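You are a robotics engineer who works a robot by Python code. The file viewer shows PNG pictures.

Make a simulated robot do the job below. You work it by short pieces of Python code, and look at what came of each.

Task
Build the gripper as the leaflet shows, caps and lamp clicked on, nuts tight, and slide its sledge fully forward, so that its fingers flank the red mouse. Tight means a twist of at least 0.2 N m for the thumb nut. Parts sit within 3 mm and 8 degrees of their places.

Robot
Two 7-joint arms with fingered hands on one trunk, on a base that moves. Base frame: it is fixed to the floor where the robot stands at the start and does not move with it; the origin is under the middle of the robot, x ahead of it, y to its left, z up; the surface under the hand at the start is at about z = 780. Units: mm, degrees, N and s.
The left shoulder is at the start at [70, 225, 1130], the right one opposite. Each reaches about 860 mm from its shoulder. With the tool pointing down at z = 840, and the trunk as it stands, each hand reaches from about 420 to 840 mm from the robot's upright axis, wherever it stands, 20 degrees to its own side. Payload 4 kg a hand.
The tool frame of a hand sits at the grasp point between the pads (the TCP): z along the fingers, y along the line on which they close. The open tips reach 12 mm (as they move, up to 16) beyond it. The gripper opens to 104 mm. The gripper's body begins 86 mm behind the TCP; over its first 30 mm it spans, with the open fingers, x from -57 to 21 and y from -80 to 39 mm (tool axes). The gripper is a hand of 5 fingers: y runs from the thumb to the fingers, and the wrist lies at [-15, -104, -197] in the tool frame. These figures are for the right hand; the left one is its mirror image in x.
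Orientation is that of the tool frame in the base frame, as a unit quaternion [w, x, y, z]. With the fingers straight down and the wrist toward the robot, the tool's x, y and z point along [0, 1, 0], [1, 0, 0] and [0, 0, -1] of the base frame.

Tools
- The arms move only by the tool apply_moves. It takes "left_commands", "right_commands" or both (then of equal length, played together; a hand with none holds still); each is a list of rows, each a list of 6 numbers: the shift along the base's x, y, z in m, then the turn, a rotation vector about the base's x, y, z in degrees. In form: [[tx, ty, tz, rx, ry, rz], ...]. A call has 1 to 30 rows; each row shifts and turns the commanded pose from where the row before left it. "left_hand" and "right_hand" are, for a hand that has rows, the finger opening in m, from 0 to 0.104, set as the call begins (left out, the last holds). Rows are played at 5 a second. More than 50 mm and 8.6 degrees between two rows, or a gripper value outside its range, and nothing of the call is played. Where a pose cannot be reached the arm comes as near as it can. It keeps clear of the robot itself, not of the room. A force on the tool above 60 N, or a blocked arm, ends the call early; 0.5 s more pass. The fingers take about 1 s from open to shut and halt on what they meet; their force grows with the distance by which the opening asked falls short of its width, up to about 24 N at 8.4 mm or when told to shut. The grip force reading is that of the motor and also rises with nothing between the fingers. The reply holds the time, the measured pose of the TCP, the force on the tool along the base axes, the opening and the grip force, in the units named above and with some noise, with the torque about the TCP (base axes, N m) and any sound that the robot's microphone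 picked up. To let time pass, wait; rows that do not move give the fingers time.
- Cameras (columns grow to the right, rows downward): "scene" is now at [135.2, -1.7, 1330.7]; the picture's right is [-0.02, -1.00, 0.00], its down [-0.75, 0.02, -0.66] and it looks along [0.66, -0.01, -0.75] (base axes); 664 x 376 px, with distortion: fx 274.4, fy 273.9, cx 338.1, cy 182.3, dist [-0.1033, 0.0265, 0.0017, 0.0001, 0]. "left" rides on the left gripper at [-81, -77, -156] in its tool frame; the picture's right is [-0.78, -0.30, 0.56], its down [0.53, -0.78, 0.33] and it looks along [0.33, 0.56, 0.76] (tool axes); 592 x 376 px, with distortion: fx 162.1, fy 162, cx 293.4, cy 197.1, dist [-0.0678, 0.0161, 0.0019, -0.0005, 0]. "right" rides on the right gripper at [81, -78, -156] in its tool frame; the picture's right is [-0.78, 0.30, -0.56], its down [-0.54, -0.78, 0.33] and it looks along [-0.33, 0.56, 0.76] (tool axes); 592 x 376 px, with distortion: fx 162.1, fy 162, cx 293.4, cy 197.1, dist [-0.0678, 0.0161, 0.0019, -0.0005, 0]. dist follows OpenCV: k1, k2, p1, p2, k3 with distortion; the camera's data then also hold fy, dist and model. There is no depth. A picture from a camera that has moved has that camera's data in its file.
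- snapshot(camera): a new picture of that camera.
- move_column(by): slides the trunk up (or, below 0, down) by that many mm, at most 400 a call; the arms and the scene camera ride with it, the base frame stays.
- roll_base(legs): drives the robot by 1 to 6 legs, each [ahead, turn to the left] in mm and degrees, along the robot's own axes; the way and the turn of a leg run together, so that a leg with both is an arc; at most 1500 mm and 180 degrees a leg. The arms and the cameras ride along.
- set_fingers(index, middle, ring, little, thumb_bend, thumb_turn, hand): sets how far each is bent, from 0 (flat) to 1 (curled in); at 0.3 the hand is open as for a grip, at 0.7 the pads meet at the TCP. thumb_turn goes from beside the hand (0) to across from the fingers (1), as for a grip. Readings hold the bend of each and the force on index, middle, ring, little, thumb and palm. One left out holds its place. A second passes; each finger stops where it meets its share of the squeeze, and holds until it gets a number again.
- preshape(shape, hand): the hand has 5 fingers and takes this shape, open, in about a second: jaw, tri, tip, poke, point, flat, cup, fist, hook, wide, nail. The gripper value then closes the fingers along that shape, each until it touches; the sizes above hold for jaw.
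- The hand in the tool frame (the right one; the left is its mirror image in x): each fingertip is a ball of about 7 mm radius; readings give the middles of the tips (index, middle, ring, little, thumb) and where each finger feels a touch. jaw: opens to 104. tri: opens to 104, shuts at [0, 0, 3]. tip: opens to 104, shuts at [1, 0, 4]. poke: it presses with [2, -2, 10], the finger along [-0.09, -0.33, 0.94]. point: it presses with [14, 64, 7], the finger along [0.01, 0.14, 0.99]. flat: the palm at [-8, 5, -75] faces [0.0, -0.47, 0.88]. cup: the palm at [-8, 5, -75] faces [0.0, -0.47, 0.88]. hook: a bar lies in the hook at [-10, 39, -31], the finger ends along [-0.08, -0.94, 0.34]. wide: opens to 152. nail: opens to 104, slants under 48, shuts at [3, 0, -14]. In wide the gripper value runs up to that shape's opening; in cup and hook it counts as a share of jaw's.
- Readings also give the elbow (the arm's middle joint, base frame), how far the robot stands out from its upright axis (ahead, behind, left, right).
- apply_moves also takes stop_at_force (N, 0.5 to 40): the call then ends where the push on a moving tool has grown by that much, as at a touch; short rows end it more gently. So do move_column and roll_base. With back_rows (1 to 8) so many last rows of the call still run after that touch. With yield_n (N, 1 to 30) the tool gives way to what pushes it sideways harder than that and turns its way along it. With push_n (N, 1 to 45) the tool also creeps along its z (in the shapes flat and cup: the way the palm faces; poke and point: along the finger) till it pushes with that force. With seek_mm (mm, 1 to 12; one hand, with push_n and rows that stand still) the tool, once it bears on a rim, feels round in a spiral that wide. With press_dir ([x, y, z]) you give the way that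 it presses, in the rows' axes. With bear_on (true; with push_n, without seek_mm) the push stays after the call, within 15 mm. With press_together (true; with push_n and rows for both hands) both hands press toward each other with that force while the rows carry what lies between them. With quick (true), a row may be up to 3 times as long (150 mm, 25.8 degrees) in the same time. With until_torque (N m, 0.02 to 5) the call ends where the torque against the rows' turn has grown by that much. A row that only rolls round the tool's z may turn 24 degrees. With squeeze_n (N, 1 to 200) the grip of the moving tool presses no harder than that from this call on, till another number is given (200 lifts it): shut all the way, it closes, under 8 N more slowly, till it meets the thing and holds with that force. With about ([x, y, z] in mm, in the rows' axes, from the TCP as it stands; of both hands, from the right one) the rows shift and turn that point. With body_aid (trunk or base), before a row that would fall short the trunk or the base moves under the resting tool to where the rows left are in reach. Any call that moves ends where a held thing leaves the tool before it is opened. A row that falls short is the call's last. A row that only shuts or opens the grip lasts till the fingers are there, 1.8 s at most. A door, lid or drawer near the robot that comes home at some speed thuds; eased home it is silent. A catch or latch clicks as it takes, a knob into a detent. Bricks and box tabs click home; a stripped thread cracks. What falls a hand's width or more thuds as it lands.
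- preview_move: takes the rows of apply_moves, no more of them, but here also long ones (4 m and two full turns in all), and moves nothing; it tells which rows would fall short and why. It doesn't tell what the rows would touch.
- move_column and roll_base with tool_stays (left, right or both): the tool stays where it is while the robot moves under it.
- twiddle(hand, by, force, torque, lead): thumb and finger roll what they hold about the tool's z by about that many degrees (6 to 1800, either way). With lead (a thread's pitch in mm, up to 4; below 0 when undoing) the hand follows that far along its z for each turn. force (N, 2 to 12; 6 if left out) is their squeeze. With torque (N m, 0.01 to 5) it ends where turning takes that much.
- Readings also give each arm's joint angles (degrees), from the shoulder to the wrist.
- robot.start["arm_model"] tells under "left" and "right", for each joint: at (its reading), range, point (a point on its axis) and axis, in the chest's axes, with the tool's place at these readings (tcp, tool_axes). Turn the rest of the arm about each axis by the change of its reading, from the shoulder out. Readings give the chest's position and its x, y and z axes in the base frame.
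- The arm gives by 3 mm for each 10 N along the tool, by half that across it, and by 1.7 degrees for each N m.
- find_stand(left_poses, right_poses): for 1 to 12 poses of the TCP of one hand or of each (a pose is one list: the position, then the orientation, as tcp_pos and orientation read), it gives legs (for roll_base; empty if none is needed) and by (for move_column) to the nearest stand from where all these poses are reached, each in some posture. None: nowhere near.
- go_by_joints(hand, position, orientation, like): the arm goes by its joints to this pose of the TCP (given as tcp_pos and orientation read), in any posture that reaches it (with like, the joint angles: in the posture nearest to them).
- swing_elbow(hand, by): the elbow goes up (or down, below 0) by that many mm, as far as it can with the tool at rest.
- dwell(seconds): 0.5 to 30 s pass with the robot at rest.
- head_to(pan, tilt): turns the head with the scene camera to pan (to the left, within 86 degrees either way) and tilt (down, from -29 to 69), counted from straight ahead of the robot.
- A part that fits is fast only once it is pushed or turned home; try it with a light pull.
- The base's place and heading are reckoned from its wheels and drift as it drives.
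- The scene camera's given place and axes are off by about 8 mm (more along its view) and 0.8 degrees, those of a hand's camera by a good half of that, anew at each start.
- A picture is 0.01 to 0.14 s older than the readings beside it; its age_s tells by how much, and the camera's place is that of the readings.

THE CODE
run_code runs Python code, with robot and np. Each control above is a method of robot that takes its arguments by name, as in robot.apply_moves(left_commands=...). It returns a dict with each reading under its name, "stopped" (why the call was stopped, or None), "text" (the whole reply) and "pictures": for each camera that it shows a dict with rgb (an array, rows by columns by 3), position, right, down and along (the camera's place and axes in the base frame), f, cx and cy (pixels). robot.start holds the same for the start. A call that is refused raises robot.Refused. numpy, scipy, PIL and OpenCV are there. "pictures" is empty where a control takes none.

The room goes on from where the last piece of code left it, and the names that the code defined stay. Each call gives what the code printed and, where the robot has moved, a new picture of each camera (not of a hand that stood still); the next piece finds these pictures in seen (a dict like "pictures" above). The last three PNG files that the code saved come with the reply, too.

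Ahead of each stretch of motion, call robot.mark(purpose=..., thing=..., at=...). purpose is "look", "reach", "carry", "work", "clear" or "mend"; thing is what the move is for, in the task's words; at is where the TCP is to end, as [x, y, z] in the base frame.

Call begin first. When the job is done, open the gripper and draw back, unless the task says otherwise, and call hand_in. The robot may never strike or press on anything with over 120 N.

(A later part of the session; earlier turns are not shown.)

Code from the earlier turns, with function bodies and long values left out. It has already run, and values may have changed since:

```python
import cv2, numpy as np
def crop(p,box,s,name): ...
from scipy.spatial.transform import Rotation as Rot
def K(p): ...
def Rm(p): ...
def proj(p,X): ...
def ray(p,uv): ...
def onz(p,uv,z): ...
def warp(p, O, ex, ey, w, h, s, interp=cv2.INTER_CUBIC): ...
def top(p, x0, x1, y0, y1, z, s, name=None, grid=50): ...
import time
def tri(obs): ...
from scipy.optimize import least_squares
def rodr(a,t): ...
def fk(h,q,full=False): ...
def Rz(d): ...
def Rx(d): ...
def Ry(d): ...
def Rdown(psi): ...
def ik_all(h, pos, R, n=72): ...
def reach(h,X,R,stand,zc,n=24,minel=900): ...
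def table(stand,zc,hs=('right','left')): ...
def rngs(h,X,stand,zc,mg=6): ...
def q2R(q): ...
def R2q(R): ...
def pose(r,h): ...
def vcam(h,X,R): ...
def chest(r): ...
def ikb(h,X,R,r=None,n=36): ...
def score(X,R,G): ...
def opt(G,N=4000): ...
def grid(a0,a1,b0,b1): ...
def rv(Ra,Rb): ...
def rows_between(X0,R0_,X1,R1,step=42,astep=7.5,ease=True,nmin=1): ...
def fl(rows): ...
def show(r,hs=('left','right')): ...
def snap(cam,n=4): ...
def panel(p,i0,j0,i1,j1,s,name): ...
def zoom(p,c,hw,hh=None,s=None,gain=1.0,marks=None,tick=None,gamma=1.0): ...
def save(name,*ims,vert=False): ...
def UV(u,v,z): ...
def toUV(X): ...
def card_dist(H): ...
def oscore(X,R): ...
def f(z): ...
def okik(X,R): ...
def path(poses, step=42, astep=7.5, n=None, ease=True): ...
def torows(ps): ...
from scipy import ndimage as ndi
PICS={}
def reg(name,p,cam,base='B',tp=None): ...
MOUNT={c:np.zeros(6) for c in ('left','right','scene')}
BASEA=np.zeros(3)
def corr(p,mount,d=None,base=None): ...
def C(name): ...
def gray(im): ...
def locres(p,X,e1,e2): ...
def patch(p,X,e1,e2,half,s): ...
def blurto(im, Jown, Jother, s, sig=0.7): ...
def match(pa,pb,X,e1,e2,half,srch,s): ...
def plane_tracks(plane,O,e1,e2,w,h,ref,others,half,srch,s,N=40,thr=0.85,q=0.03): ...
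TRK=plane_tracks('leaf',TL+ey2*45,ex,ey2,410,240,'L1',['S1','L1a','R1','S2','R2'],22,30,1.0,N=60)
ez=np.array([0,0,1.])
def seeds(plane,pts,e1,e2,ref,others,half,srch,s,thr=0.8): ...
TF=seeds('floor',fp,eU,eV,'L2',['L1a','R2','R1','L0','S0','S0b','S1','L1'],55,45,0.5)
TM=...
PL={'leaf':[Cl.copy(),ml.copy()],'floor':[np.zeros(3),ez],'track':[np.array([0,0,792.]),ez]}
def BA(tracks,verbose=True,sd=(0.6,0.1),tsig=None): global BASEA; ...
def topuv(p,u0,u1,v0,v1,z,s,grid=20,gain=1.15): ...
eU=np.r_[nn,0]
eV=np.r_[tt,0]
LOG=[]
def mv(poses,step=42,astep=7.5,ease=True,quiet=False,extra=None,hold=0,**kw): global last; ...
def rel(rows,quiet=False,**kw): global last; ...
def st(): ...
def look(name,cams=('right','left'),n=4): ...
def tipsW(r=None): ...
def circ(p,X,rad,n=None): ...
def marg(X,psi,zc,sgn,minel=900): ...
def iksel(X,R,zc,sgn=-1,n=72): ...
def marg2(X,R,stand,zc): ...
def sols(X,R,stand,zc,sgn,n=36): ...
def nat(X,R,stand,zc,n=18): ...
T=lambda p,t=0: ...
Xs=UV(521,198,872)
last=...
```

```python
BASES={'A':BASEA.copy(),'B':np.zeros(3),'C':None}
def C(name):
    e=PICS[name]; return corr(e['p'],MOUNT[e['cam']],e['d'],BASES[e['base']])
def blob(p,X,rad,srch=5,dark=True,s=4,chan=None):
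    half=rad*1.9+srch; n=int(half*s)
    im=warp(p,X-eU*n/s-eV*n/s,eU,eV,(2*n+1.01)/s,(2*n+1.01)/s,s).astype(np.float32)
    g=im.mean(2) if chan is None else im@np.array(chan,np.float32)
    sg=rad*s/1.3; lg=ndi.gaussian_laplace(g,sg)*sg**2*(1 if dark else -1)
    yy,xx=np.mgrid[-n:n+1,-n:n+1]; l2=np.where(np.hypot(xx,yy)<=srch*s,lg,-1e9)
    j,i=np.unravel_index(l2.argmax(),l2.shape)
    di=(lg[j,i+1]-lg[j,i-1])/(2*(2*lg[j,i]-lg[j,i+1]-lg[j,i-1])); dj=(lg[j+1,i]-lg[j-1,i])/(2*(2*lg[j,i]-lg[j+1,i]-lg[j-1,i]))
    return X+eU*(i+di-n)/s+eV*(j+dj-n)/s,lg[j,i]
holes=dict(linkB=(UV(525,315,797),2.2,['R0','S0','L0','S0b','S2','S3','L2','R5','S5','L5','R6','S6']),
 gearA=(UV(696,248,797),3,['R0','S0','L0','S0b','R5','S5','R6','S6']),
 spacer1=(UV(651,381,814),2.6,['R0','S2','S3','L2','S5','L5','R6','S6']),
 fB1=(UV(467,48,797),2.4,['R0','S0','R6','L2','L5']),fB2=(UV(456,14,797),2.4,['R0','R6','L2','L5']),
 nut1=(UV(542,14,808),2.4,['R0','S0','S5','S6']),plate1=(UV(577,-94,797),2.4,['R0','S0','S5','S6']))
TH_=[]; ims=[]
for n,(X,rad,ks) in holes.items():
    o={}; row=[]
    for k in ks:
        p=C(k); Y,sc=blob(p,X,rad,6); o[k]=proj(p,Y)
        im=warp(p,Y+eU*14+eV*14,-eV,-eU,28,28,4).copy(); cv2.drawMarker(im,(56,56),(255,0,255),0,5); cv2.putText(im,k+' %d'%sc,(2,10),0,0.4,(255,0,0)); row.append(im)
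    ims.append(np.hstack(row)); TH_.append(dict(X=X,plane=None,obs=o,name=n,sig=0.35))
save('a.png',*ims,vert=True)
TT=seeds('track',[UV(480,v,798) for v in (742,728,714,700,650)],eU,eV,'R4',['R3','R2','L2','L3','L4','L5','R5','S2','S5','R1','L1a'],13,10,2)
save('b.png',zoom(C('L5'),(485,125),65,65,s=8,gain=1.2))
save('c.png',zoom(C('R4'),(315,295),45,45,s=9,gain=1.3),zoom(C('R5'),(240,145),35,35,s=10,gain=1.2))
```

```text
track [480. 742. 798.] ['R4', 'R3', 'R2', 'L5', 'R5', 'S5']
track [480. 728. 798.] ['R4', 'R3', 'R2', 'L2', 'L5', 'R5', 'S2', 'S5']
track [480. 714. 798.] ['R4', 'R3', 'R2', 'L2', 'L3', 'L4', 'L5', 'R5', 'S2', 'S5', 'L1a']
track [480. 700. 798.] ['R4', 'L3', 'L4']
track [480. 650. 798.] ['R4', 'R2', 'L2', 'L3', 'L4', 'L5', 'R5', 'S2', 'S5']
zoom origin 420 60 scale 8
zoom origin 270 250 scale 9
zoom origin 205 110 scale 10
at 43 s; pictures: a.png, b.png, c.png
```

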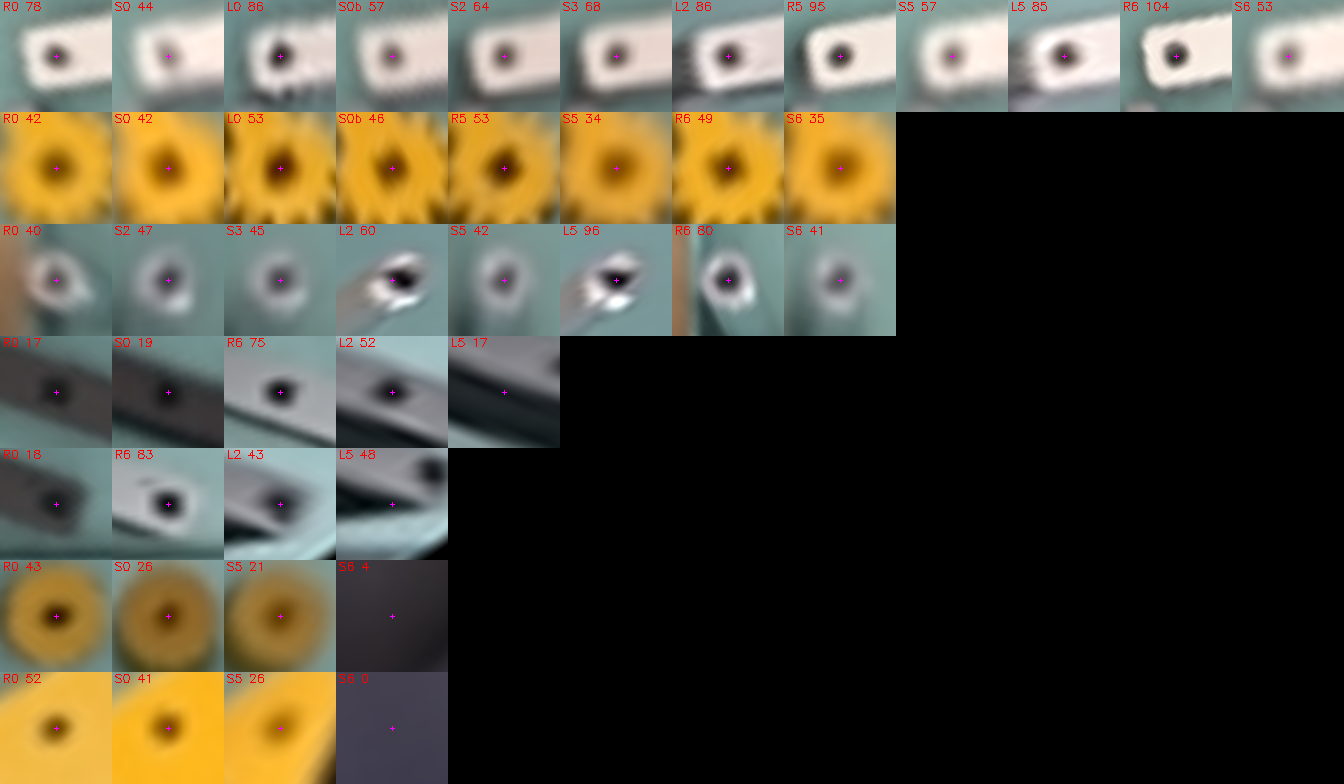

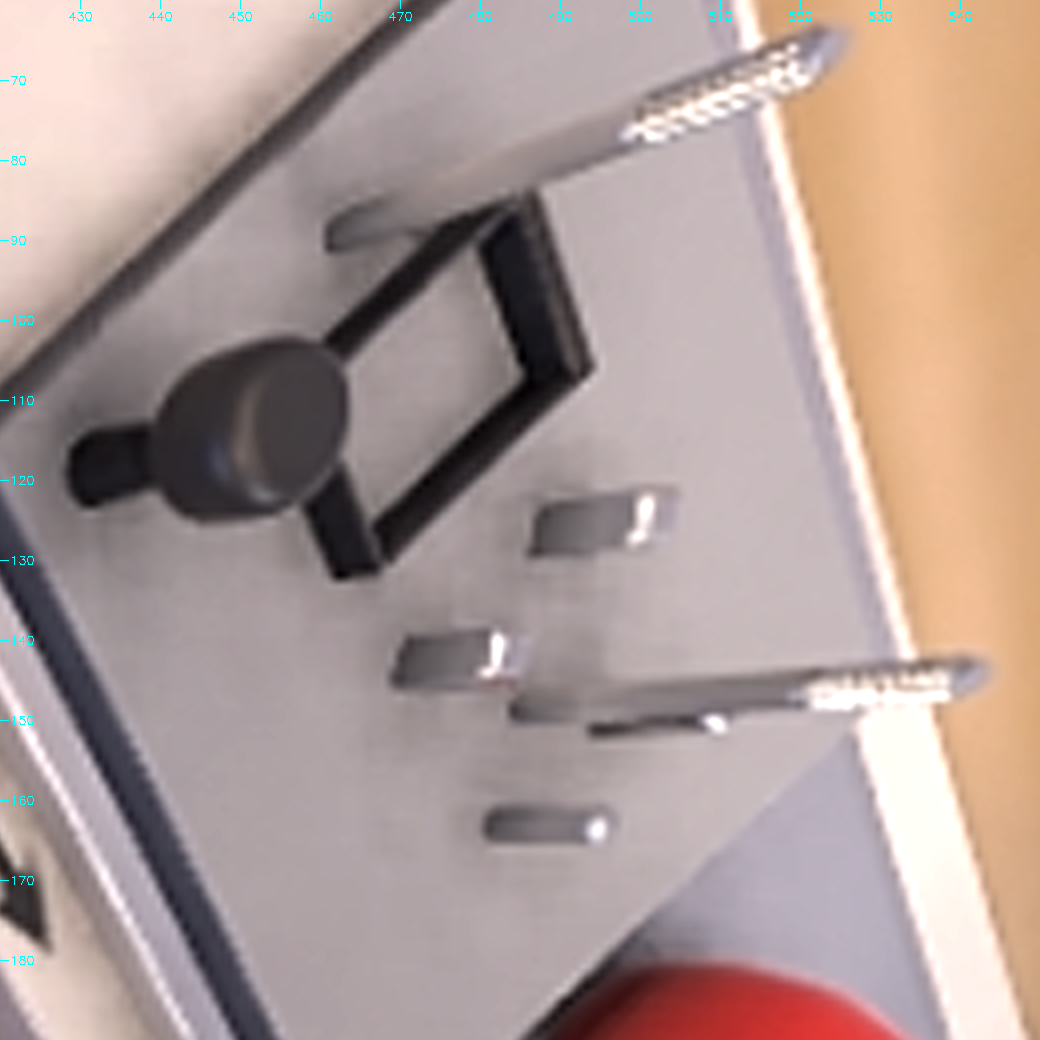

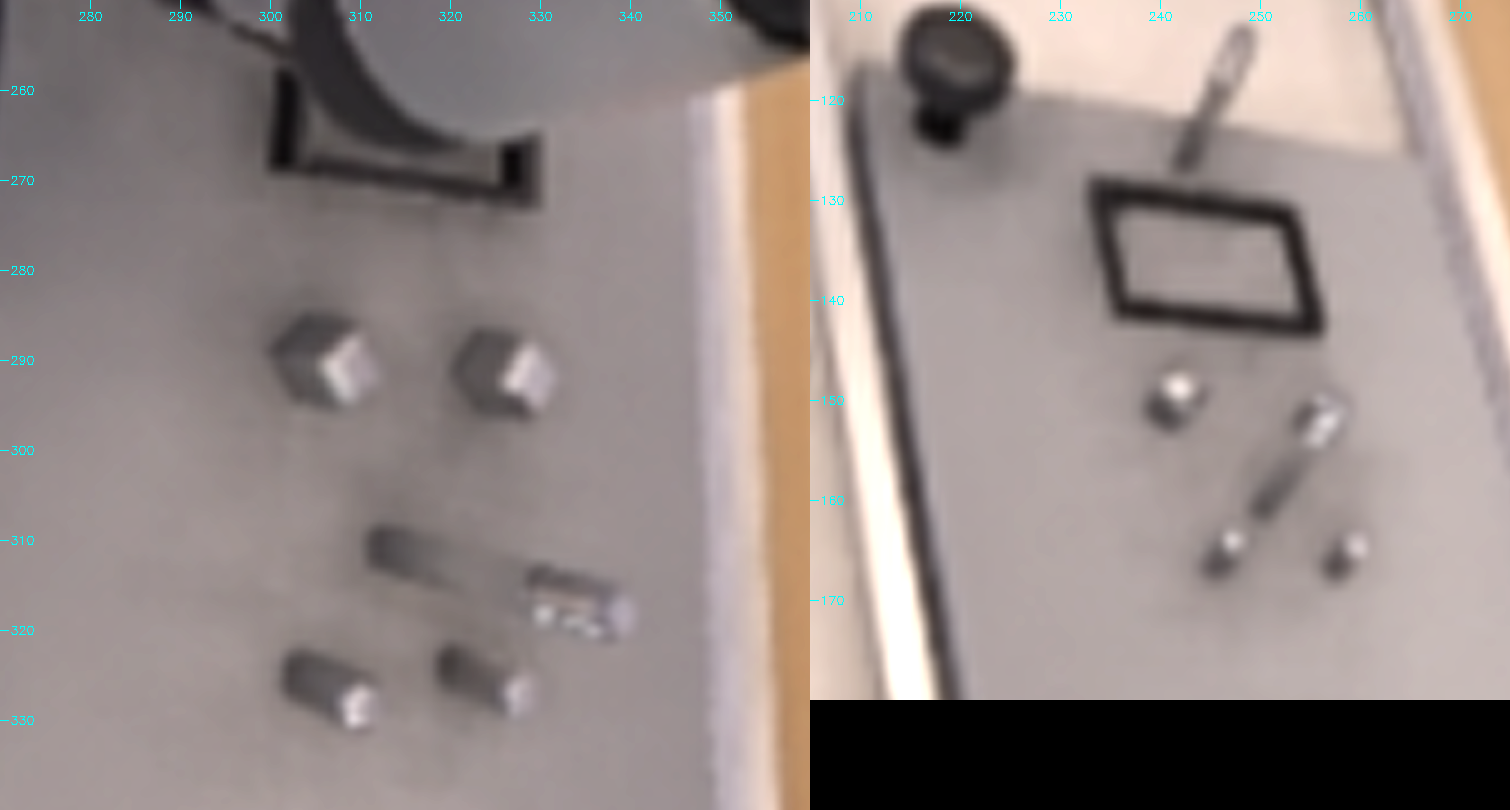

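```python
for t in TH_:
    if t['name'] in('fB1','fB2'): t['obs'].pop('L5')
    if t['name'] in('nut1','plate1'): t['obs'].pop('S6')
    if t['name']=='spacer1': t['obs'].pop('L2')
MAN2=dict(knob2={'L5':[457.5,111.5],'R5':[219.8,115.2]},gN2={'L5':[483.4,141.5],'R4':[308.9,291],'R5':[242.2,148.6]},gF2={'L5':[501.9,124.1],'R4':[329,291.8],'R5':[257.1,151.2]},
lN2={'L5':[495.6,163.1],'R4':[310.1,328.6],'R5':[247.3,164.1]},lNb2={'L5':[482.1,163],'R4':[303.1,324.8],'R5':[245.6,166.8]},lF2={'R4':[327.7,327],'R5':[259.7,164.7]},lFb2={'R4':[320.1,323.9],'R5':[257.5,166.8]},
sF2={'L5':[541.6,144.1],'R4':[339.1,318.1]},sFb2={'L5':[485.2,148.5],'R4':[312.3,310.6],'R5':[250.4,160.7]},sR2={'L5':[523.7,65.6],'R5':[248.1,113.8]},sRb2={'L5':[462.5,88.7],'R5':[242.5,126.2]},
frFT={'L5':[494.2,105.9],'R4':[330.1,273]},frNB={'L5':[461.9,132.4],'R4':[300,268.6]})
TM2=[dict(X=tri([(C(k),v) for k,v in o.items()])[0],plane=None,obs={k:np.array(v) for k,v in o.items()},name=n,sig=0.5) for n,o in MAN2.items()]
def BA(tracks,verbose=True,sd=(0.8,0.1),tsig=None,pn=True):
    names=[k for k in PICS if any(k in t['obs'] for t in tracks)]; cams=['left','right','scene']; bs=['A','B']
    x0=np.r_[np.concatenate([MOUNT[c] for c in cams]),BASES['A'],BASES['B'],np.concatenate([PICS[k]['d'] for k in names]),np.zeros(3),PL['track'][0][2],np.concatenate([t['X'] for t in tracks])]
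    o_d=24; o_p=o_d+6*len(names); o_x=o_p+4
    idx={k:[i for i,t in enumerate(tracks) if k in t['obs']] for k in names}
    uvs={k:np.array([tracks[i]['obs'][k] for i in idx[k]]) for k in names}; sg={k:np.array([tracks[i].get('sig',0.3) for i in idx[k]])[:,None] for k in names}
    c0,m0=PL['leaf']; a0=np.cross(m0,ez); a0/=np.linalg.norm(a0); b0=np.cross(m0,a0)
    pli={q:[i for i,t in enumerate(tracks) if t['plane']==q] for q in PL}; nm={t['name']:i for i,t in enumerate(tracks) if 'name' in t}
    cache={}
    def fun(x):
        X=x[o_x:].reshape(-1,3); rs=[]
        for j,k in enumerate(names):
            e=PICS[k]; ci=cams.index(e['cam']); b={'A':x[18:21],'B':x[21:24],'C':None}[e['base']]
            key=np.r_[x[6*ci:6*ci+6],x[o_d+6*j:o_d+6*j+6],b if b is not None else [],X[idx[k]].ravel()].tobytes()
            if cache.get(k,(None,))[0]==key: rs.append(cache[k][1])
            else:
                q=corr(e['p'],x[6*ci:6*ci+6],x[o_d+6*j:o_d+6*j+6],b)
                r=(proj(q,X[idx[k]])-uvs[k])/sg[k]; nr=np.linalg.norm(r,axis=1,keepdims=True)+1e-9
                rs.append((r*np.sqrt(4*np.log1p(nr**2/4))/nr).ravel()); cache[k]=(key,rs[-1])
            rs.append(x[o_d+6*j:o_d+6*j+6]/np.repeat(sd,3)/(2 if e['cam']=='scene' else 1))
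        rs+= [x[0:12]/np.tile([3,3,4.5,.35,.35,.35],2),x[12:18]/np.repeat([6,0.6],3),x[18:24]/np.tile([15,15,1.5],2)]
        m=m0+a0*x[o_p]+b0*x[o_p+1]
        rs.append(((X[pli['leaf']]-c0)@m-x[o_p+2])/0.1); rs.append(X[pli['floor'],2]/1.0); rs.append((X[pli['track'],2]-x[o_p+3])/0.1); rs.append([(x[o_p+3]-797)/20])
        if tsig is not None: rs.append(tsig(lambda n:X[nm[n]]))
        return np.concatenate(rs)
    s=least_squares(fun,x0,method='trf',x_scale='jac',max_nfev=14); x=s.x
    for i,c in enumerate(cams): MOUNT[c]=x[6*i:6*i+6]
    BASES['A']=x[18:21]; BASES['B']=x[21:24]
    for j,k in enumerate(names): PICS[k]['d']=x[o_d+6*j:o_d+6*j+6]
    m=m0+a0*x[o_p]+b0*x[o_p+1]; PL['leaf']=[c0+m*x[o_p+2],m/np.linalg.norm(m)]; PL['track'][0][2]=x[o_p+3]
    for i,t in enumerate(tracks): t['X']=x[o_x+3*i:o_x+3*i+3]
    cov=np.linalg.pinv(s.jac.T@s.jac); se=np.sqrt(np.diag(cov))
    if verbose:
        for i,c in enumerate(cams): print(c,np.round(MOUNT[c],2),'+-',np.round(se[6*i:6*i+6],2))
        print('bases',np.round(x[18:24],2),'track z',PL['track'][0][2])
        for k in names:
            e=proj(C(k),np.array([tracks[i]['X'] for i in idx[k]]))-uvs[k]; print(k,len(e),'med',np.round(np.median(np.linalg.norm(e,axis=1)),2),'d',np.round(PICS[k]['d'],2))
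        for i,t in enumerate(tracks):
            if 'name' in t and pn: print(t['name'],np.round(t['X'],1),np.round(toUV(t['X']),1),'+-',np.round(se[o_x+3*i:o_x+3*i+3],1))
def ties(g):
    r=[]; d=g('gN2')-g('gN')
    for n in ('knob','gF','lN','lF','sF','sR','sFb','sRb'): r.append((g(n+'2')-g(n)-d)/0.1)
    r.append([d[2]/0.1])
    for n in ('lN','lF','sF','sR'): r.append((g(n+'2')-g(n+'b2'))[:2]/0.15); r.append([(g(n+'b2')[2]-g('frNB')[2])/0.4])
    r.append(np.array([g('gN2')[2]-g('gF2')[2],g('lN2')[2]-g('lF2')[2],g('sF2')[2]-g('sR2')[2],g('fB1')[2]-g('fB2')[2]])/0.1)
    return np.concatenate(r)
t0=time.time(); ALL=TRK+TF+TM+TM2+TH_+TT; BA(ALL,tsig=ties); print(time.time()-t0)
```

```text
left [-1.36  0.25  5.96 -0.17 -0.57  0.09] +- [0.88 0.85 1.12 0.09 0.09 0.1 ]
right [ 0.11 -2.1   0.22  0.13 -0.43  0.48] +- [0.81 0.85 0.99 0.1  0.09 0.1 ]
scene [ 2.57  2.37  4.02  0.   -0.08 -0.42] +- [1.14 1.41 1.28 0.11 0.12 0.12]
bases [-4.09  0.52 -0.21  0.3  -0.15 -0.05] track z 796.7606941088952
S0 8 med 0.19 d [-0.14  0.    0.37 -0.05  0.05 -0.01]
L0 3 med 0.11 d [-0.12 -0.16  0.12 -0.02  0.02 -0.  ]
R0 7 med 0.12 d [ 0.1   0.05  0.05  0.01 -0.02 -0.  ]
S0b 6 med 0.17 d [ 0.2   0.46 -0.45 -0.03 -0.01  0.03]
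S1 57 med 0.06 d [ 0.09  0.93 -0.52  0.05 -0.01 -0.03]
L1a 65 med 0.09 d [ 0.55  0.02 -0.25 -0.05  0.03  0.12]
R1 50 med 0.11 d [-0.34 -0.28 -0.56  0.02  0.07 -0.04]
L1 62 med 0.08 d [-0.11  0.45  0.62 -0.07  0.    0.04]
S2 69 med 0.08 d [-0.65 -0.15  0.19  0.02 -0.03  0.01]
R2 44 med 0.13 d [ 0.08  0.26  0.3   0.05 -0.05 -0.03]
L2 17 med 0.21 d [-0.04 -0.13 -0.14  0.03 -0.03 -0.06]
R3 3 med 0.07 d [ 0.2  -0.62  0.17 -0.03 -0.01 -0.01]
L3 3 med 0.1 d [-0.12  0.02  0.03  0.    0.   -0.01]
R4 15 med 0.14 d [ 0.17  0.43 -0.24  0.01  0.01  0.04]
L4 3 med 0.12 d [-0.26 -0.32 -0.16 -0.    0.01 -0.02]
S3 2 med 0.06 d [ 0.04 -0.1  -0.06 -0.01  0.   -0.02]
R5 16 med 0.38 d [-0.33 -0.07 -0.06  0.    0.04  0.02]
L5 17 med 0.16 d [-0.17 -0.07 -0.14  0.08 -0.06 -0.08]
S5 9 med 0.06 d [-0.33  0.07  0.55  0.03 -0.01  0.02]
R6 5 med 0.08 d [ 0.58  0.12  0.39 -0.01 -0.02  0.02]
S6 3 med 0.07 d [ 0.03  0.03 -0.02 -0.   -0.    0.03]
knob [772.8 565.3 830.7] [518.2 805.2 830.7] +- [1.2 1.2 1.1]
gN [781.5 490.8 818.8] [553.1 738.8 818.8] +- [1.1 1.1 1.1]
gF [811.4 479.4 818.8] [585.1 738.8 818.8] +- [1.2 1.2 1.1]
lN [771.1 456.4 820.8] [555.7 702.9 820.8] +- [1.1 1.1 1.1]
lF [794.9 447.1 820.8] [581.2 702.7 820.8] +- [1.2 1.1 1.1]
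sF [788.4 465.  849.2] [568.8 717.2 849.2] +- [1.1 1.1 1. ]
sR [820.4 546.9 849.1] [569.2 805.1 849.1] +- [1.2 1.2 1. ]
sFb [788.4 465.1 807.7] [568.7 717.2 807.7] +- [1.1 1.1 1.1]
sRb [820.4 547.  808. ] [569.2 805.1 808. ] +- [1.2 1.2 1.1]
knob2 [736.8 473.  830.7] [517.7 706.  830.7] +- [1.1 1.1 1.1]
gN2 [745.5 398.5 818.8] [552.6 639.6 818.8] +- [1.1 1.1 1.1]
gF2 [775.4 387.  818.8] [584.7 639.7 818.8] +- [1.1 1.1 1.1]
lN2 [735.  364.1 820.8] [555.2 603.8 820.8] +- [1.  1.  1.1]
lNb2 [735.1 364.1 807.9] [555.2 603.8 807.9] +- [1.  1.  1.1]
lF2 [758.8 354.7 820.8] [580.8 603.6 820.8] +- [1.1 1.  1.1]
lFb2 [758.9 354.8 807.9] [580.8 603.7 807.9] +- [1.1 1.1 1.1]
sF2 [752.4 372.7 849.1] [568.3 618.1 849.1] +- [1. 1. 1.]
sFb2 [752.4 372.7 807.7] [568.3 618.1 807.7] +- [1.  1.  1.1]
sR2 [784.4 454.6 849.1] [568.8 706.  849.1] +- [1.1 1.1 1. ]
sRb2 [784.4 454.6 808. ] [568.8 706.  808. ] +- [1.1 1.1 1.1]
frFT [790.6 405.4 812.9] [592.2 662.3 812.9] +- [1.5 1.4 1.4]
frNB [747.1 422.9 807.9] [545.3 663.  807.9] +- [1.1 1.1 1.1]
linkB [605.9 106.  795.3] [527.4 316.5 795.3] +- [0.9 1.  1.2]
gearA [741.1 -18.7 796.1] [698.3 248.7 796.1] +- [1.3 1.3 1.6]
spacer1 [746.7 122.  810.4] [653.1 382.  810.4] +- [1.1 1.1 1.2]
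fB1 [ 454.9 -123.2  795.4] [468.8  48.4 795.4] +- [1.1 1.4 1.5]
fB2 [ 431.6 -150.9  795.4] [457.   14.2 795.4] +- [1.2 1.5 1.5]
nut1 [ 512.  -182.   800.9] [543.2  14.1 800.9] +- [1.4 1.6 2.3]
plate1 [ 506.3 -296.1  792.7] [578.9 -94.5 792.7] +- [1.6 2.1 2.7]
4.533031940460205
at 43 s; pictures: none, as the robot has not moved
```

```python
TH=-21.3
nn=np.array([np.cos(np.radians(TH)),np.sin(np.radians(TH))]); tt=np.array([-nn[1],nn[0]]); eU=np.r_[nn,0]; eV=np.r_[tt,0]
G={t['name']:t['X'].copy() for t in ALL if 'name' in t}
for k in ('gN2','gF2','lN2','lF2','sF2','sR2','frFT','frNB','knob2'): print(k,np.round(toUV(G[k]),1))
PICS['L6']['d']=PICS['L5']['d']+np.r_[PICS['L5']['p']['position']-PICS['L6']['p']['position'],0,0,0]
save('a.png',zoom(C('R6'),(268,240),24,24,s=15,gain=1.3),zoom(C('L5'),(527,316),24,24,s=15,gain=1.3))
```

```text
gN2 [549.8 642.  818.8]
gF2 [581.9 642.3 818.8]
lN2 [552.6 606.2 820.8]
lF2 [578.2 606.2 820.8]
sF2 [565.6 620.5 849.1]
sR2 [565.7 708.4 849.1]
frFT [589.3 664.9 812.9]
frNB [542.5 665.4 807.9]
knob2 [514.6 708.3 830.7]
zoom origin 244 216 scale 15
zoom origin 503 292 scale 15
at 43 s; pictures: a.png
```

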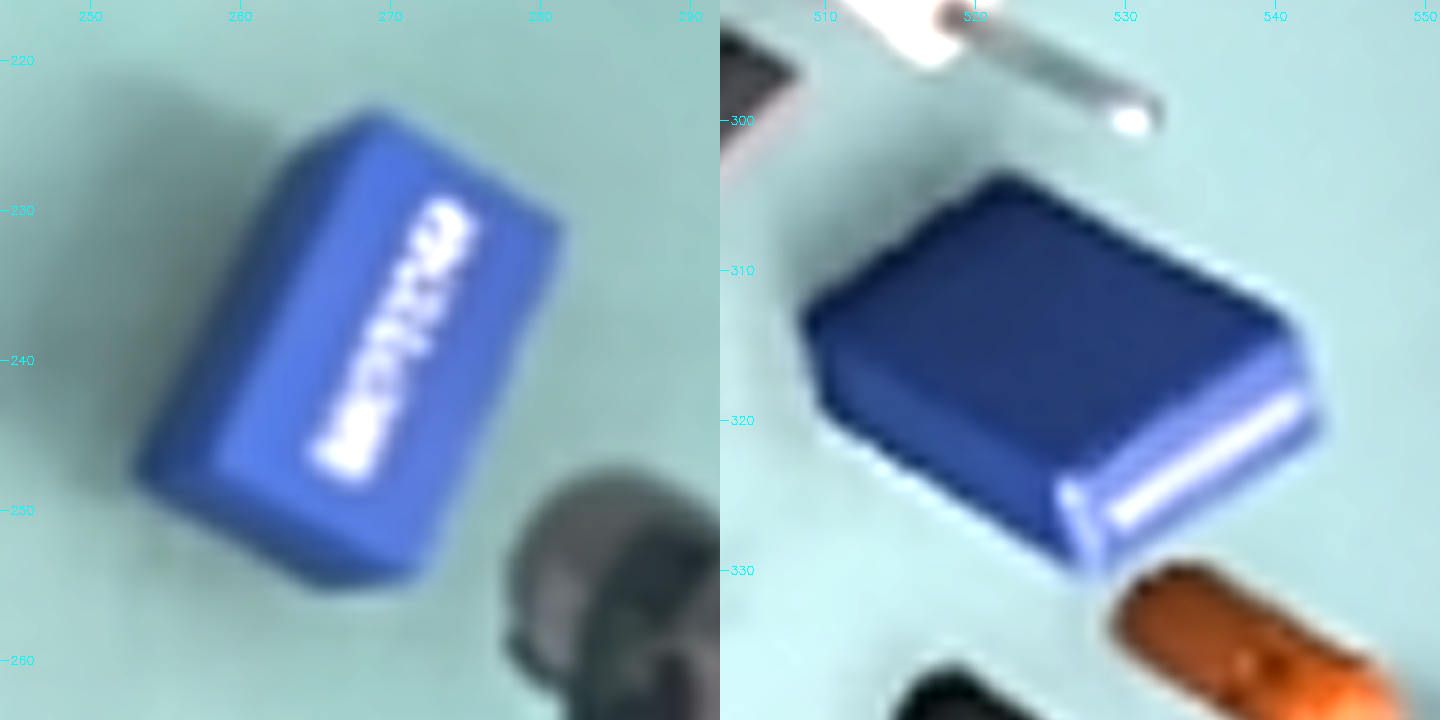

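```python
def boxpt(x,a,b,top):
    c=np.array([x[0],x[1],0]); d=Rz(x[2]); return c+d@np.array([a*x[3]/2,b*x[4]/2,0])+[0,0,x[6] if top else x[5]]
ob=[('R6',(1,1,1),(269.2,222.7)),('R6',(1,-1,1),(282,230.8)),('R6',(-1,-1,1),(272.1,254.8)),('R6',(-1,1,1),(257.9,247.3)),('R6',(-1,1,0),(252.5,247.9)),('R6',(1,1,0),(263,226.5)),('R6',(-1,-1,0),(265.2,255.7)),
('L5',(1,1,1),(541.5,313.3)),('L5',(1,-1,1),(543.5,320.5)),('L5',(-1,-1,1),(527.3,331.1)),('L5',(-1,1,1),(525.3,323.3)),('L5',(-1,1,0),(508.3,313)),('L5',(1,1,0),(521.8,303.1)),('L5',(-1,-1,0),(509.5,319.2))]
s=least_squares(lambda x:np.concatenate([proj(C(k),boxpt(x,*c))-uv for k,c,uv in ob]),[558,-2,-29,40,24,788,810]); print(np.round(s.x,1),np.round(s.fun,1)); SERVO=s.x
def boxlines(p,x):
    L=[[boxpt(x,a,b,t) for a,b in ((1,1),(1,-1),(-1,-1),(-1,1),(1,1))] for t in (0,1)]+[[boxpt(x,a,b,0),boxpt(x,a,b,1)] for a in (1,-1) for b in (1,-1)]
    return [proj(p,np.array(l)) for l in L]
fc=UV(565.7,680.5,0)
FO=[fc[0],fc[1],TH,47,31,807.9,812.9]; FI=[fc[0],fc[1],TH,41,25,807.9,812.9]
p=C('L5'); q=C('R5')
save('a.png',zoom(p,(476,108),30,30,s=12,gain=1.8,gamma=0.7,marks=boxlines(p,FO)+boxlines(p,FI)),zoom(q,(245,135),18,18,s=20,gain=1.5,marks=boxlines(q,FO)+boxlines(q,FI)))
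```

```text
[557.   -1.5 -31.1  38.8  24.  788.2 809.2] [-0.1  0.3 -0.2  0.  -0.2 -0.2 -0.2 -0.5 -0.1  0.4  0.5 -0.7  0.6 -0.2 -0.   0.2 -0.4  0.2  0.1 -0.3  0.2  0.6 -0.6  0.   0.1 -0.  -0.1  0.3]
zoom origin 446 78 scale 12
zoom origin 227 117 scale 20
at 43 s; pictures: a.png
```

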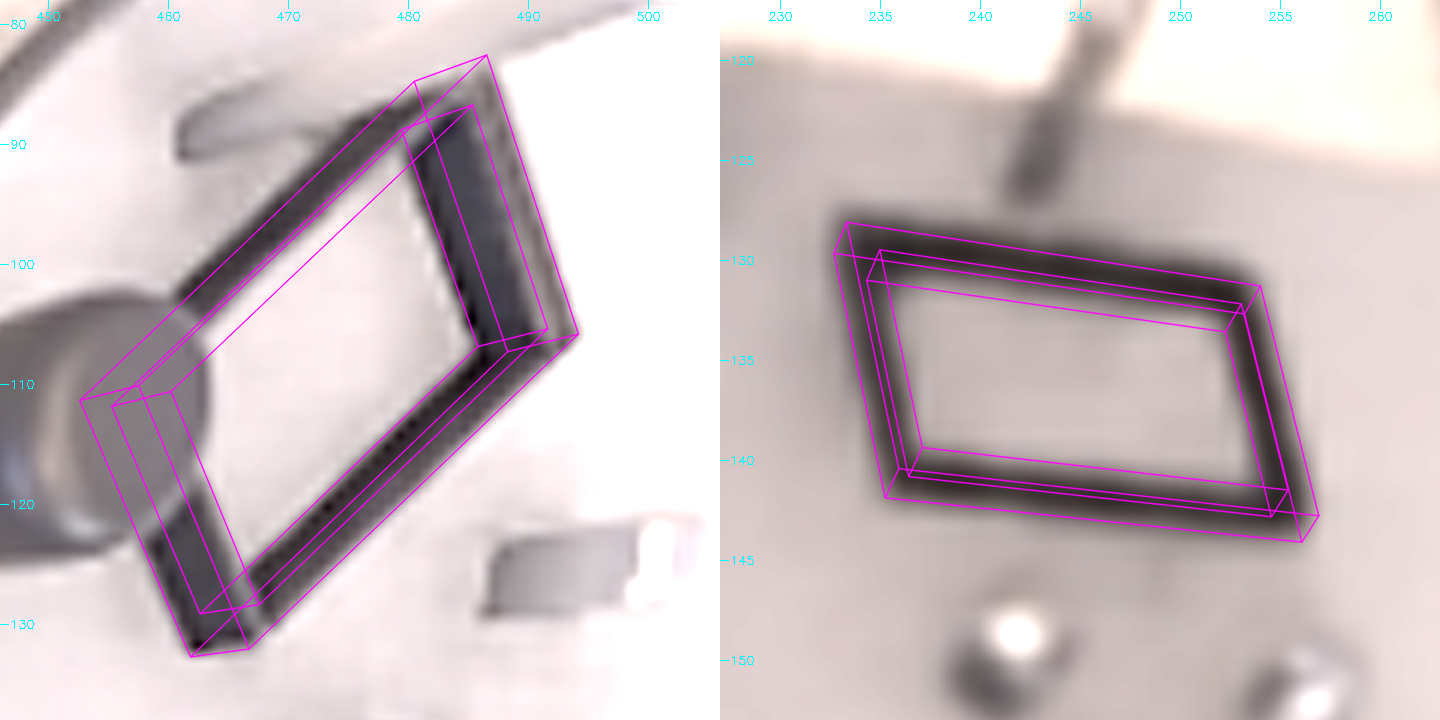

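```python
def look(name,cams=('right','left'),n=4):
    out=[]
    for c in cams:
        p=snap(c,n); nm=c[0].upper()+name; reg(nm,p,c,base='C',tp=pose(last,c) if c!='scene' else None); PICS[nm]['r']=last; out.append(C(nm))
    return out
robot.mark(purpose="reach",thing="motor",at=[557,-1.5,806])
mv([([557,-1.5,806],Rdown(-30.7))],step=20,right_hand=0.056)
p,=look('7',('right',))
ti,th=tipsW()
save('a.png',zoom(p,(292,232),45,45,s=9,gain=1.3,marks=boxlines(p,SERVO)+[circ(p,ti,7),circ(p,th,7)]))
X,R=pose(last,'right'); print('servo centre in tool',R.T@(np.r_[SERVO[:2],800]-X))
```

```text
t 44.5 stop: None | X [556.7  -3.2 805.5] uv [519.8 199.2] psi -30.4 z [-0.002 -0.001] F [0.3, 0.1, -0.4] T [-0.01, -0.04, -0.03] w 54.6 g 0.0
   tips [-0.2, 35.0, 4.5] [0.4, -36.1, 2.9] ff [0.0, 0.0, 0.0, 0.0, 0.1, 0.0] q [26.9, 77.0, -66.5, 129.6, 14.9, -69.4, 96.5] el [268.8, -178.7, 1123.4]
zoom origin 247 187 scale 9
servo centre in tool [ 1.60007826 -0.567356    5.49779817]
at 44 s; pictures: scene, right, a.png
```

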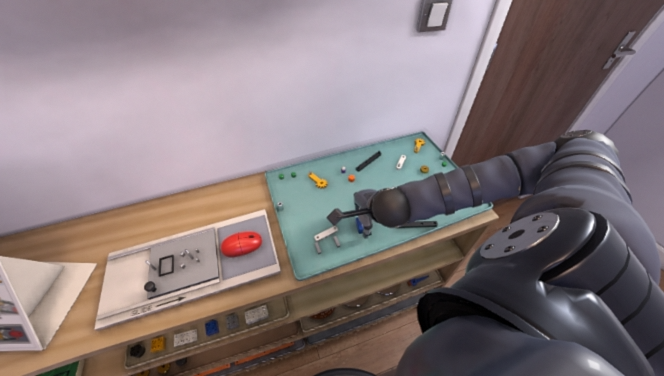

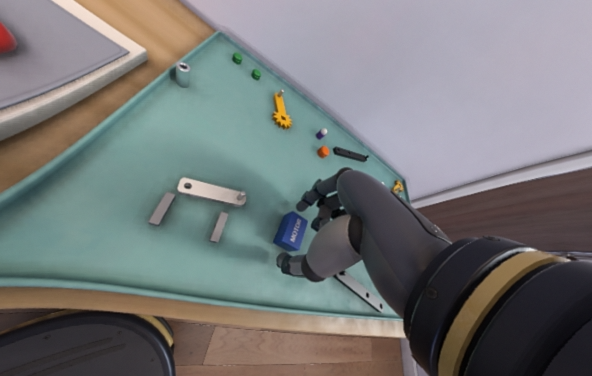

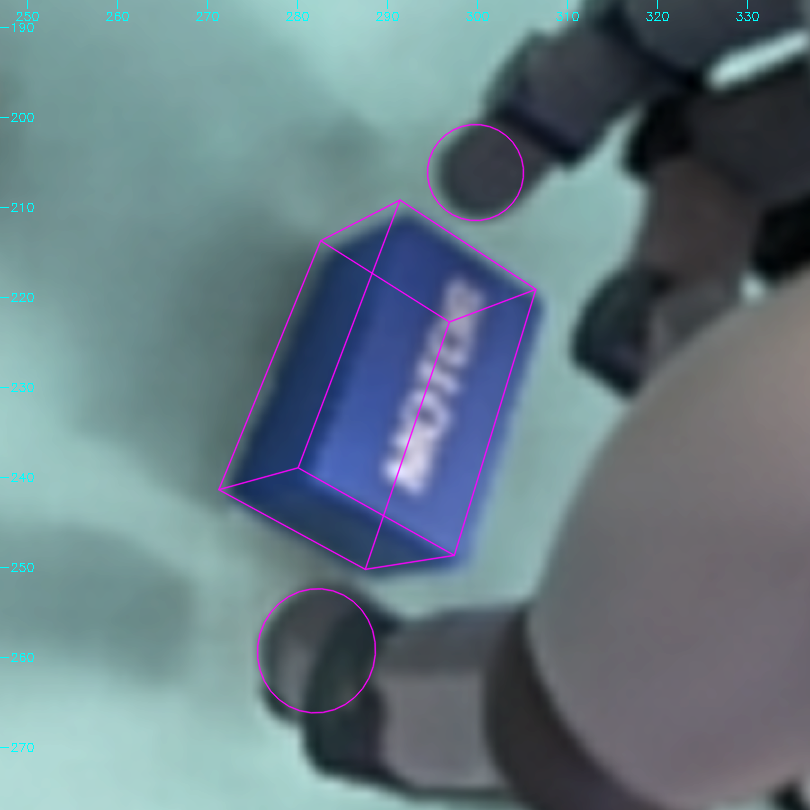

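```python
rel([[0,0,0]]*1,right_hand=0.0,squeeze_n=8)
p,=look('8',('right',))
ti,th=tipsW()
save('a.png',zoom(p,(292,232),30,30,s=14,gain=1.4,marks=[circ(p,ti,7),circ(p,th,7)]))
```

```text
t 46.0 stop: None | X [556.6  -2.9 804.7] uv [519.6 199.5] psi -30.4 z [-0.002 -0.004] F [0.1, 0.1, 0.1] T [0.01, 0.01, 0.01] w 34.2 g 8.5
   tips [0.3, 23.0, 4.5] [-0.6, -27.2, 3.1] ff [8.1, 0.0, 0.0, 0.0, 8.2, 0.0] q [26.8, 77.0, -66.6, 129.6, 14.7, -69.5, 96.6] el [268.8, -178.7, 1123.4]
   >> right_touch: [[0.4, 18.9, 4.5], -, -, -, [0.1, -20.9, 2.8]]
zoom origin 262 202 scale 14
at 46 s; pictures: scene, right, a.png
```

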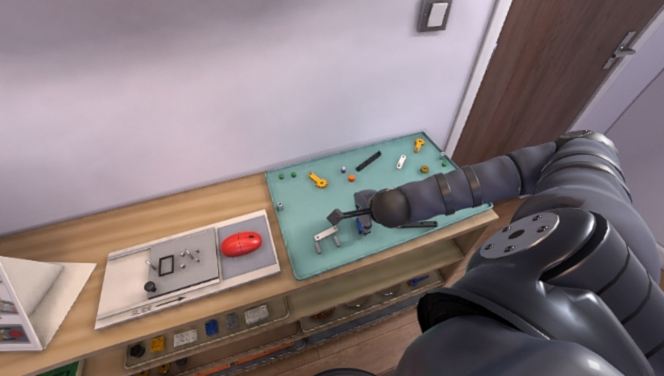

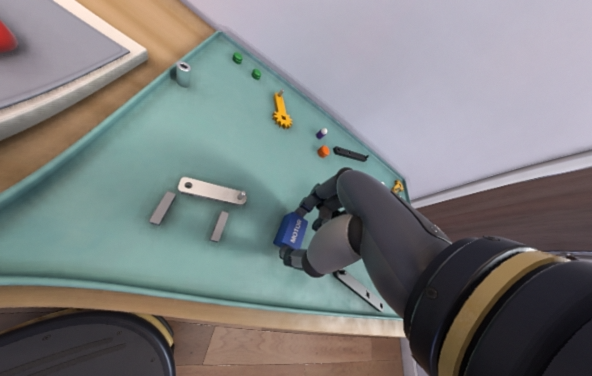

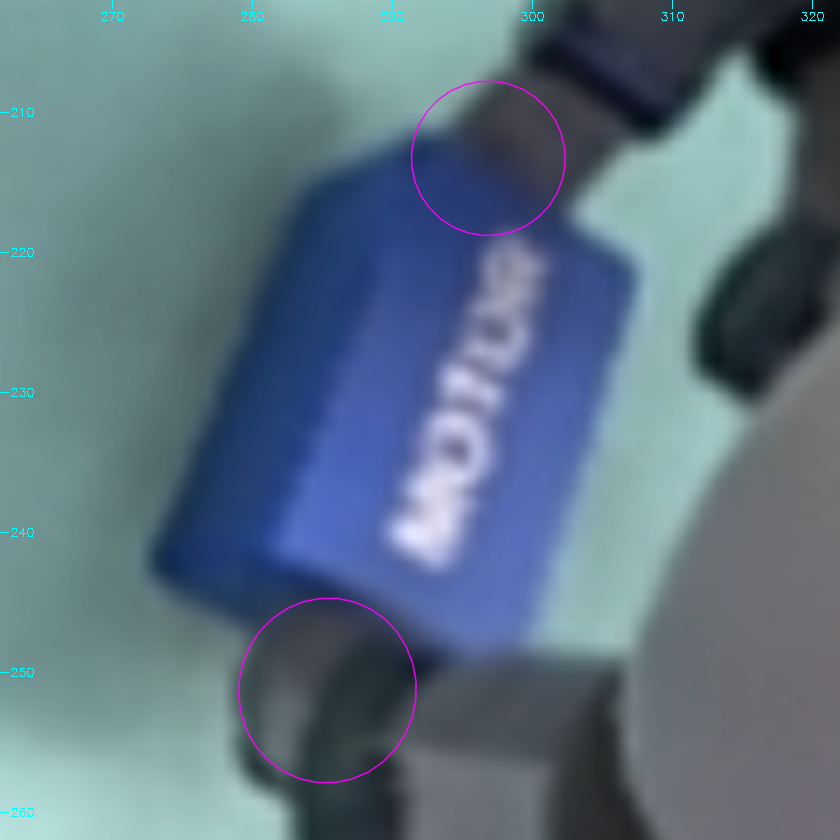

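```python
robot.mark(purpose="carry",thing="motor",at=[774,429,824])
Rt=Rdown(TH); off=np.array([0.5,-1,16.5])
Xg=UV(565.7,680.5,807.9)-Rt@off
mv([(UV(522,206,845),Rdown(-30)),(UV(535,330,885),Rdown(-28)),(UV(563,640,888),Rdown(-22)),(Xg+[0,0,42],Rt),(Xg+[0,0,11],Rt)],step=40)
p,q=look('9')
save('a.png',zoom(p,(285,235),35,35,s=10,gain=1.5,marks=boxlines(p,FO)),zoom(q,(485,105),40,40,s=10,gain=1.5,marks=boxlines(q,FO)))
```

```text
t 49.7 stop: None | X [775.  431.8 833.9] uv [565.2 683.8] psi -21.4 z [0.003 0.002] F [0.1, -0.6, -1.2] T [-0.02, 0.0, 0.01] w 32.2 g 8.0
   tips [0.3, 23.0, 4.5] [-0.6, -27.2, 3.1] ff [7.4, 0.1, 0.0, 0.0, 7.5, 0.0] q [63.7, -5.9, -85.2, 67.6, 25.9, -87.4, 92.2] el [544.7, 173.0, 1058.2]
   >> right_touch: [[-0.3, 18.5, 4.5], -, -, -, [-0.1, -20.9, 3.0]]
zoom origin 250 200 scale 10
zoom origin 445 65 scale 10
at 50 s; pictures: scene, right, a.png
```

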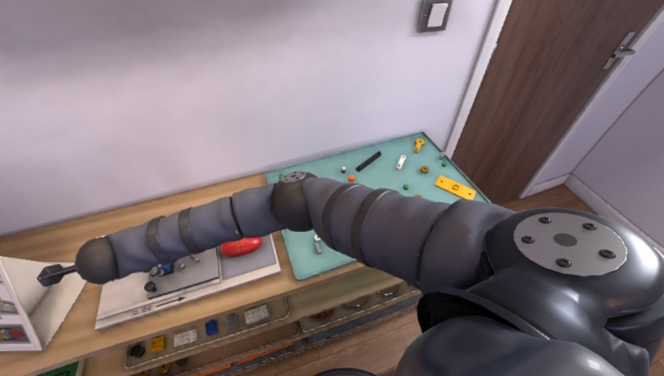

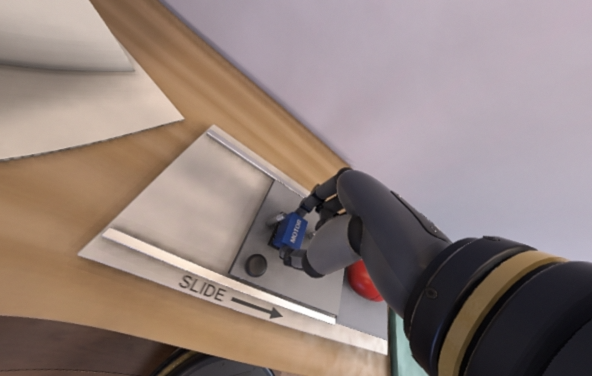

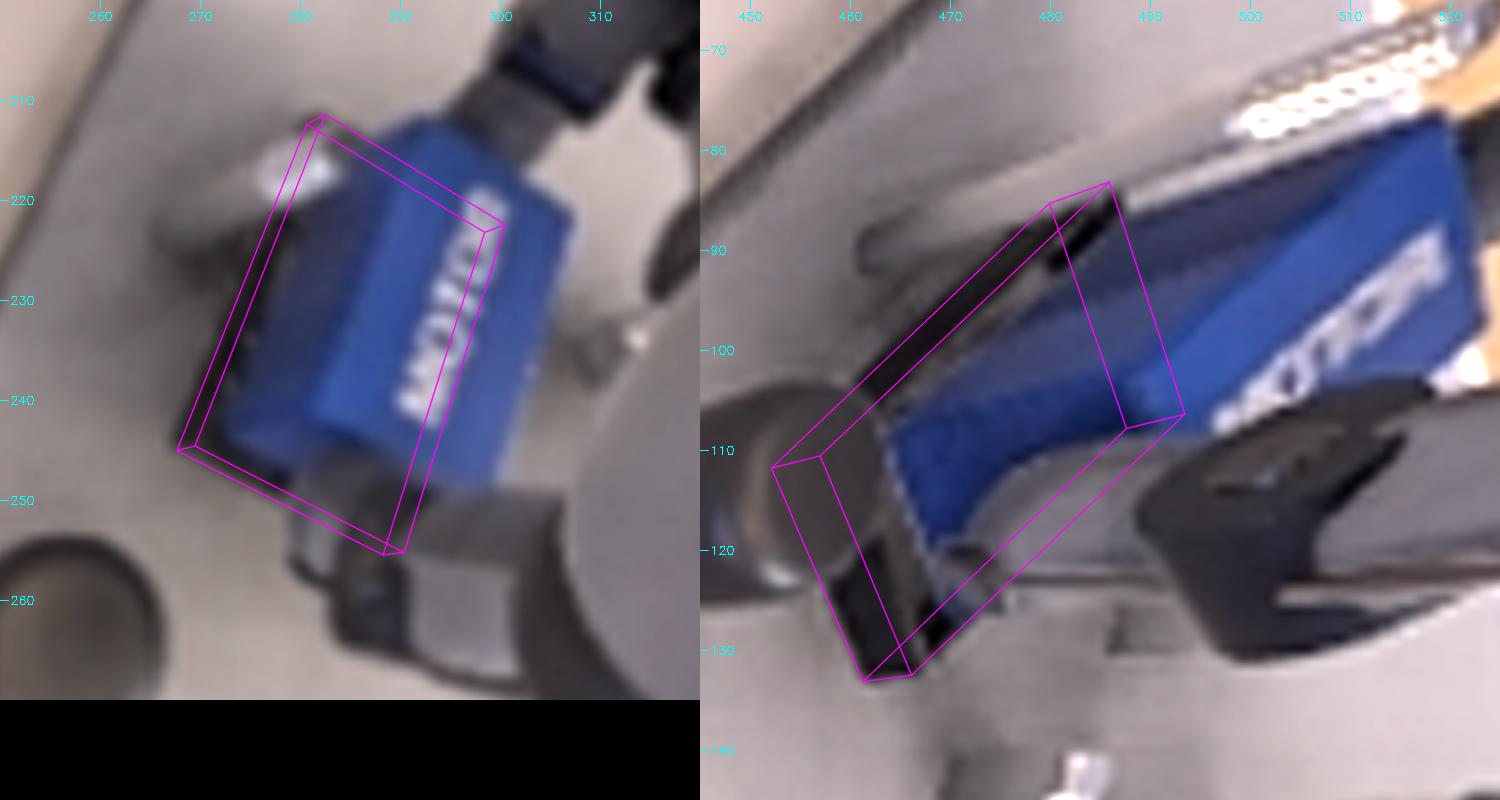

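```python
def solve_d(name,X,uv,sig,sd=(0.9,0.1),d0=None):
    e=PICS[name]; X=np.array(X); uv=np.array(uv,float); sig=np.array(sig,float).reshape(-1,1)
    def f(d):
        r=(proj(corr(e['p'],MOUNT[e['cam']],d),X)-uv)/sig; nr=np.linalg.norm(r,axis=1,keepdims=True)+1e-9
        return np.r_[(r*np.sqrt(4*np.log1p(nr**2/4))/nr).ravel(),d/np.repeat(sd,3)]
    s0=least_squares(lambda d:np.r_[((proj(corr(e['p'],MOUNT[e['cam']],d),X)-uv)/sig).ravel(),d/np.repeat(sd,3)],np.zeros(6),loss='soft_l1')
    s=least_squares(f,s0.x); e['d']=s.x; er=np.linalg.norm(proj(C(name),X)-uv,axis=1)
    print('reg',name,'n',len(X),'inl',(er<0.5).sum(),'med %.2f'%np.median(er),'d',np.round(s.x,2)); return er
pref=C('L5'); gL=cv2.cvtColor(pref['rgb'],cv2.COLOR_RGB2GRAY)
mk=np.zeros_like(gL); 
for poly in ([UV(468,830,797),UV(494,830,797),UV(494,425,797),UV(468,425,797)],[UV(490,835,797),UV(660,835,797),UV(660,735,797),UV(490,735,797)],[UV(435,400,790),UV(560,400,790),UV(480,100,790),UV(435,100,790)]):
    cv2.fillPoly(mk,[np.round(proj(pref,np.array(poly))).astype(np.int32)],255)
mk=cv2.dilate(mk,np.ones((7,7),np.uint8))
LF=cv2.goodFeaturesToTrack(gL,60,0.02,6,mask=mk)[:,0]; LFX=onz(pref,LF,797)
mk2=np.zeros_like(gL); mk2[0:200,20:190]=255
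LF2=cv2.goodFeaturesToTrack(gL,25,0.02,8,mask=mk2)[:,0]; LF2=LF2[(LF2[:,1]>110)|(LF2[:,0]<150)]; LFX=np.vstack([LFX,onz(pref,LF2,100)]); LF=np.vstack([LF,LF2]).astype(np.float32)
def nrm(g):
    g=g.astype(np.float32); m=cv2.GaussianBlur(g,(0,0),8); return np.clip(128+110*np.log((g+8)/(m+8)),0,255).astype(np.uint8)
def regL(name):
    g=cv2.cvtColor(PICS[name]['p']['rgb'],cv2.COLOR_RGB2GRAY)
    n,stt,err=cv2.calcOpticalFlowPyrLK(nrm(gL),nrm(g),LF,None,winSize=(13,13),maxLevel=1,criteria=(3,50,0.003))
    ok=(stt[:,0]==1)&(err[:,0]<14)&(np.linalg.norm(n-LF,axis=1)<6)
    solve_d(name,LFX[ok],n[ok],0.25*np.ones(ok.sum()),sd=(1.5,0.2)); return C(name)
FEAT=[(UV(478,v,796.8),'R4',13) for v in (744,730,716,652)]
def regR(name,extra=(),feats=None):
    X=[];uv=[];sg=[]
    for Xf,ref,half in (feats or FEAT):
        pb=C(name); m=match(C(ref),pb,Xf,eU,eV,half,5,2)
        if m and m[0]>0.85: X.append(Xf); uv.append(proj(pb,m[1])); sg.append(0.25)
    for Xe,ue in extra: X.append(Xe); uv.append(ue); sg.append(0.35)
    if X: er=solve_d(name,X,uv,sg); print('   err',np.round(er,2))
    return C(name)
q=regL('L9')
p=regR('R9',[(G['sR2'],(279.5,217)),(G['knob2'],(257.2,262.8))])
ob=[(p,(1,-1,1),(307.8,220.7)),(p,(-1,1,1),(281,241.4)),(p,(-1,1,0),(272,243)),(q,(1,1,1),(519.6,75.5)),(q,(1,-1,1),(523.6,97.5)),(q,(-1,1,1),(487.3,103)),(q,(-1,1,0),(463,108))]
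def fitbox(ob,x0,dims):
    def pt(x,a,b,t): return x[:3]+Rot.from_rotvec([x[4],x[5],0],degrees=True).as_matrix()@Rz(x[3])@np.array([a*dims[0]/2,b*dims[1]/2,t*dims[2]])
    s=least_squares(lambda x:np.r_[np.concatenate([proj(k,pt(x,*c))-uv for k,c,uv in ob])/0.4,x[4:]/1.5],x0); return s.x,s.fun*0.4
x,res=fitbox(ob,[775,430,818,TH,0,0],(39.8,24,21)); print(np.round(toUV(x[:3]),1),np.round(x[3:],1),np.round(res,1))
B=[x[0],x[1],x[3],39.8,24,x[2],x[2]+21]
save('a.png',zoom(p,(285,235),35,35,s=10,gain=1.5,marks=boxlines(p,FO)+boxlines(p,B)+[proj(p,G[k]) for k in ('sR2','gF2','knob2')]),zoom(q,(490,105),40,40,s=10,gain=1.5,marks=boxlines(q,FO)+boxlines(q,B)))
```

```text
reg L9 n 49 inl 46 med 0.10 d [-0.19  0.04 -0.21  0.07 -0.04  0.06]
reg R9 n 2 inl 1 med 2.37 d [-0.44  0.48  0.01  0.02  0.01 -0.01]
   err [4.55 0.19]
[562.8 683.2 816.5] [-23.1   0.9  -0.5] [-0.3 -0.1 -0.2 -0.6 -0.2 -0.1  0.4 -0.2 -0.   0.2  0.5 -0.2 -0.9  1.2  0.2 -0.1]
zoom origin 250 200 scale 10
zoom origin 450 65 scale 10
at 50 s; pictures: a.png
```

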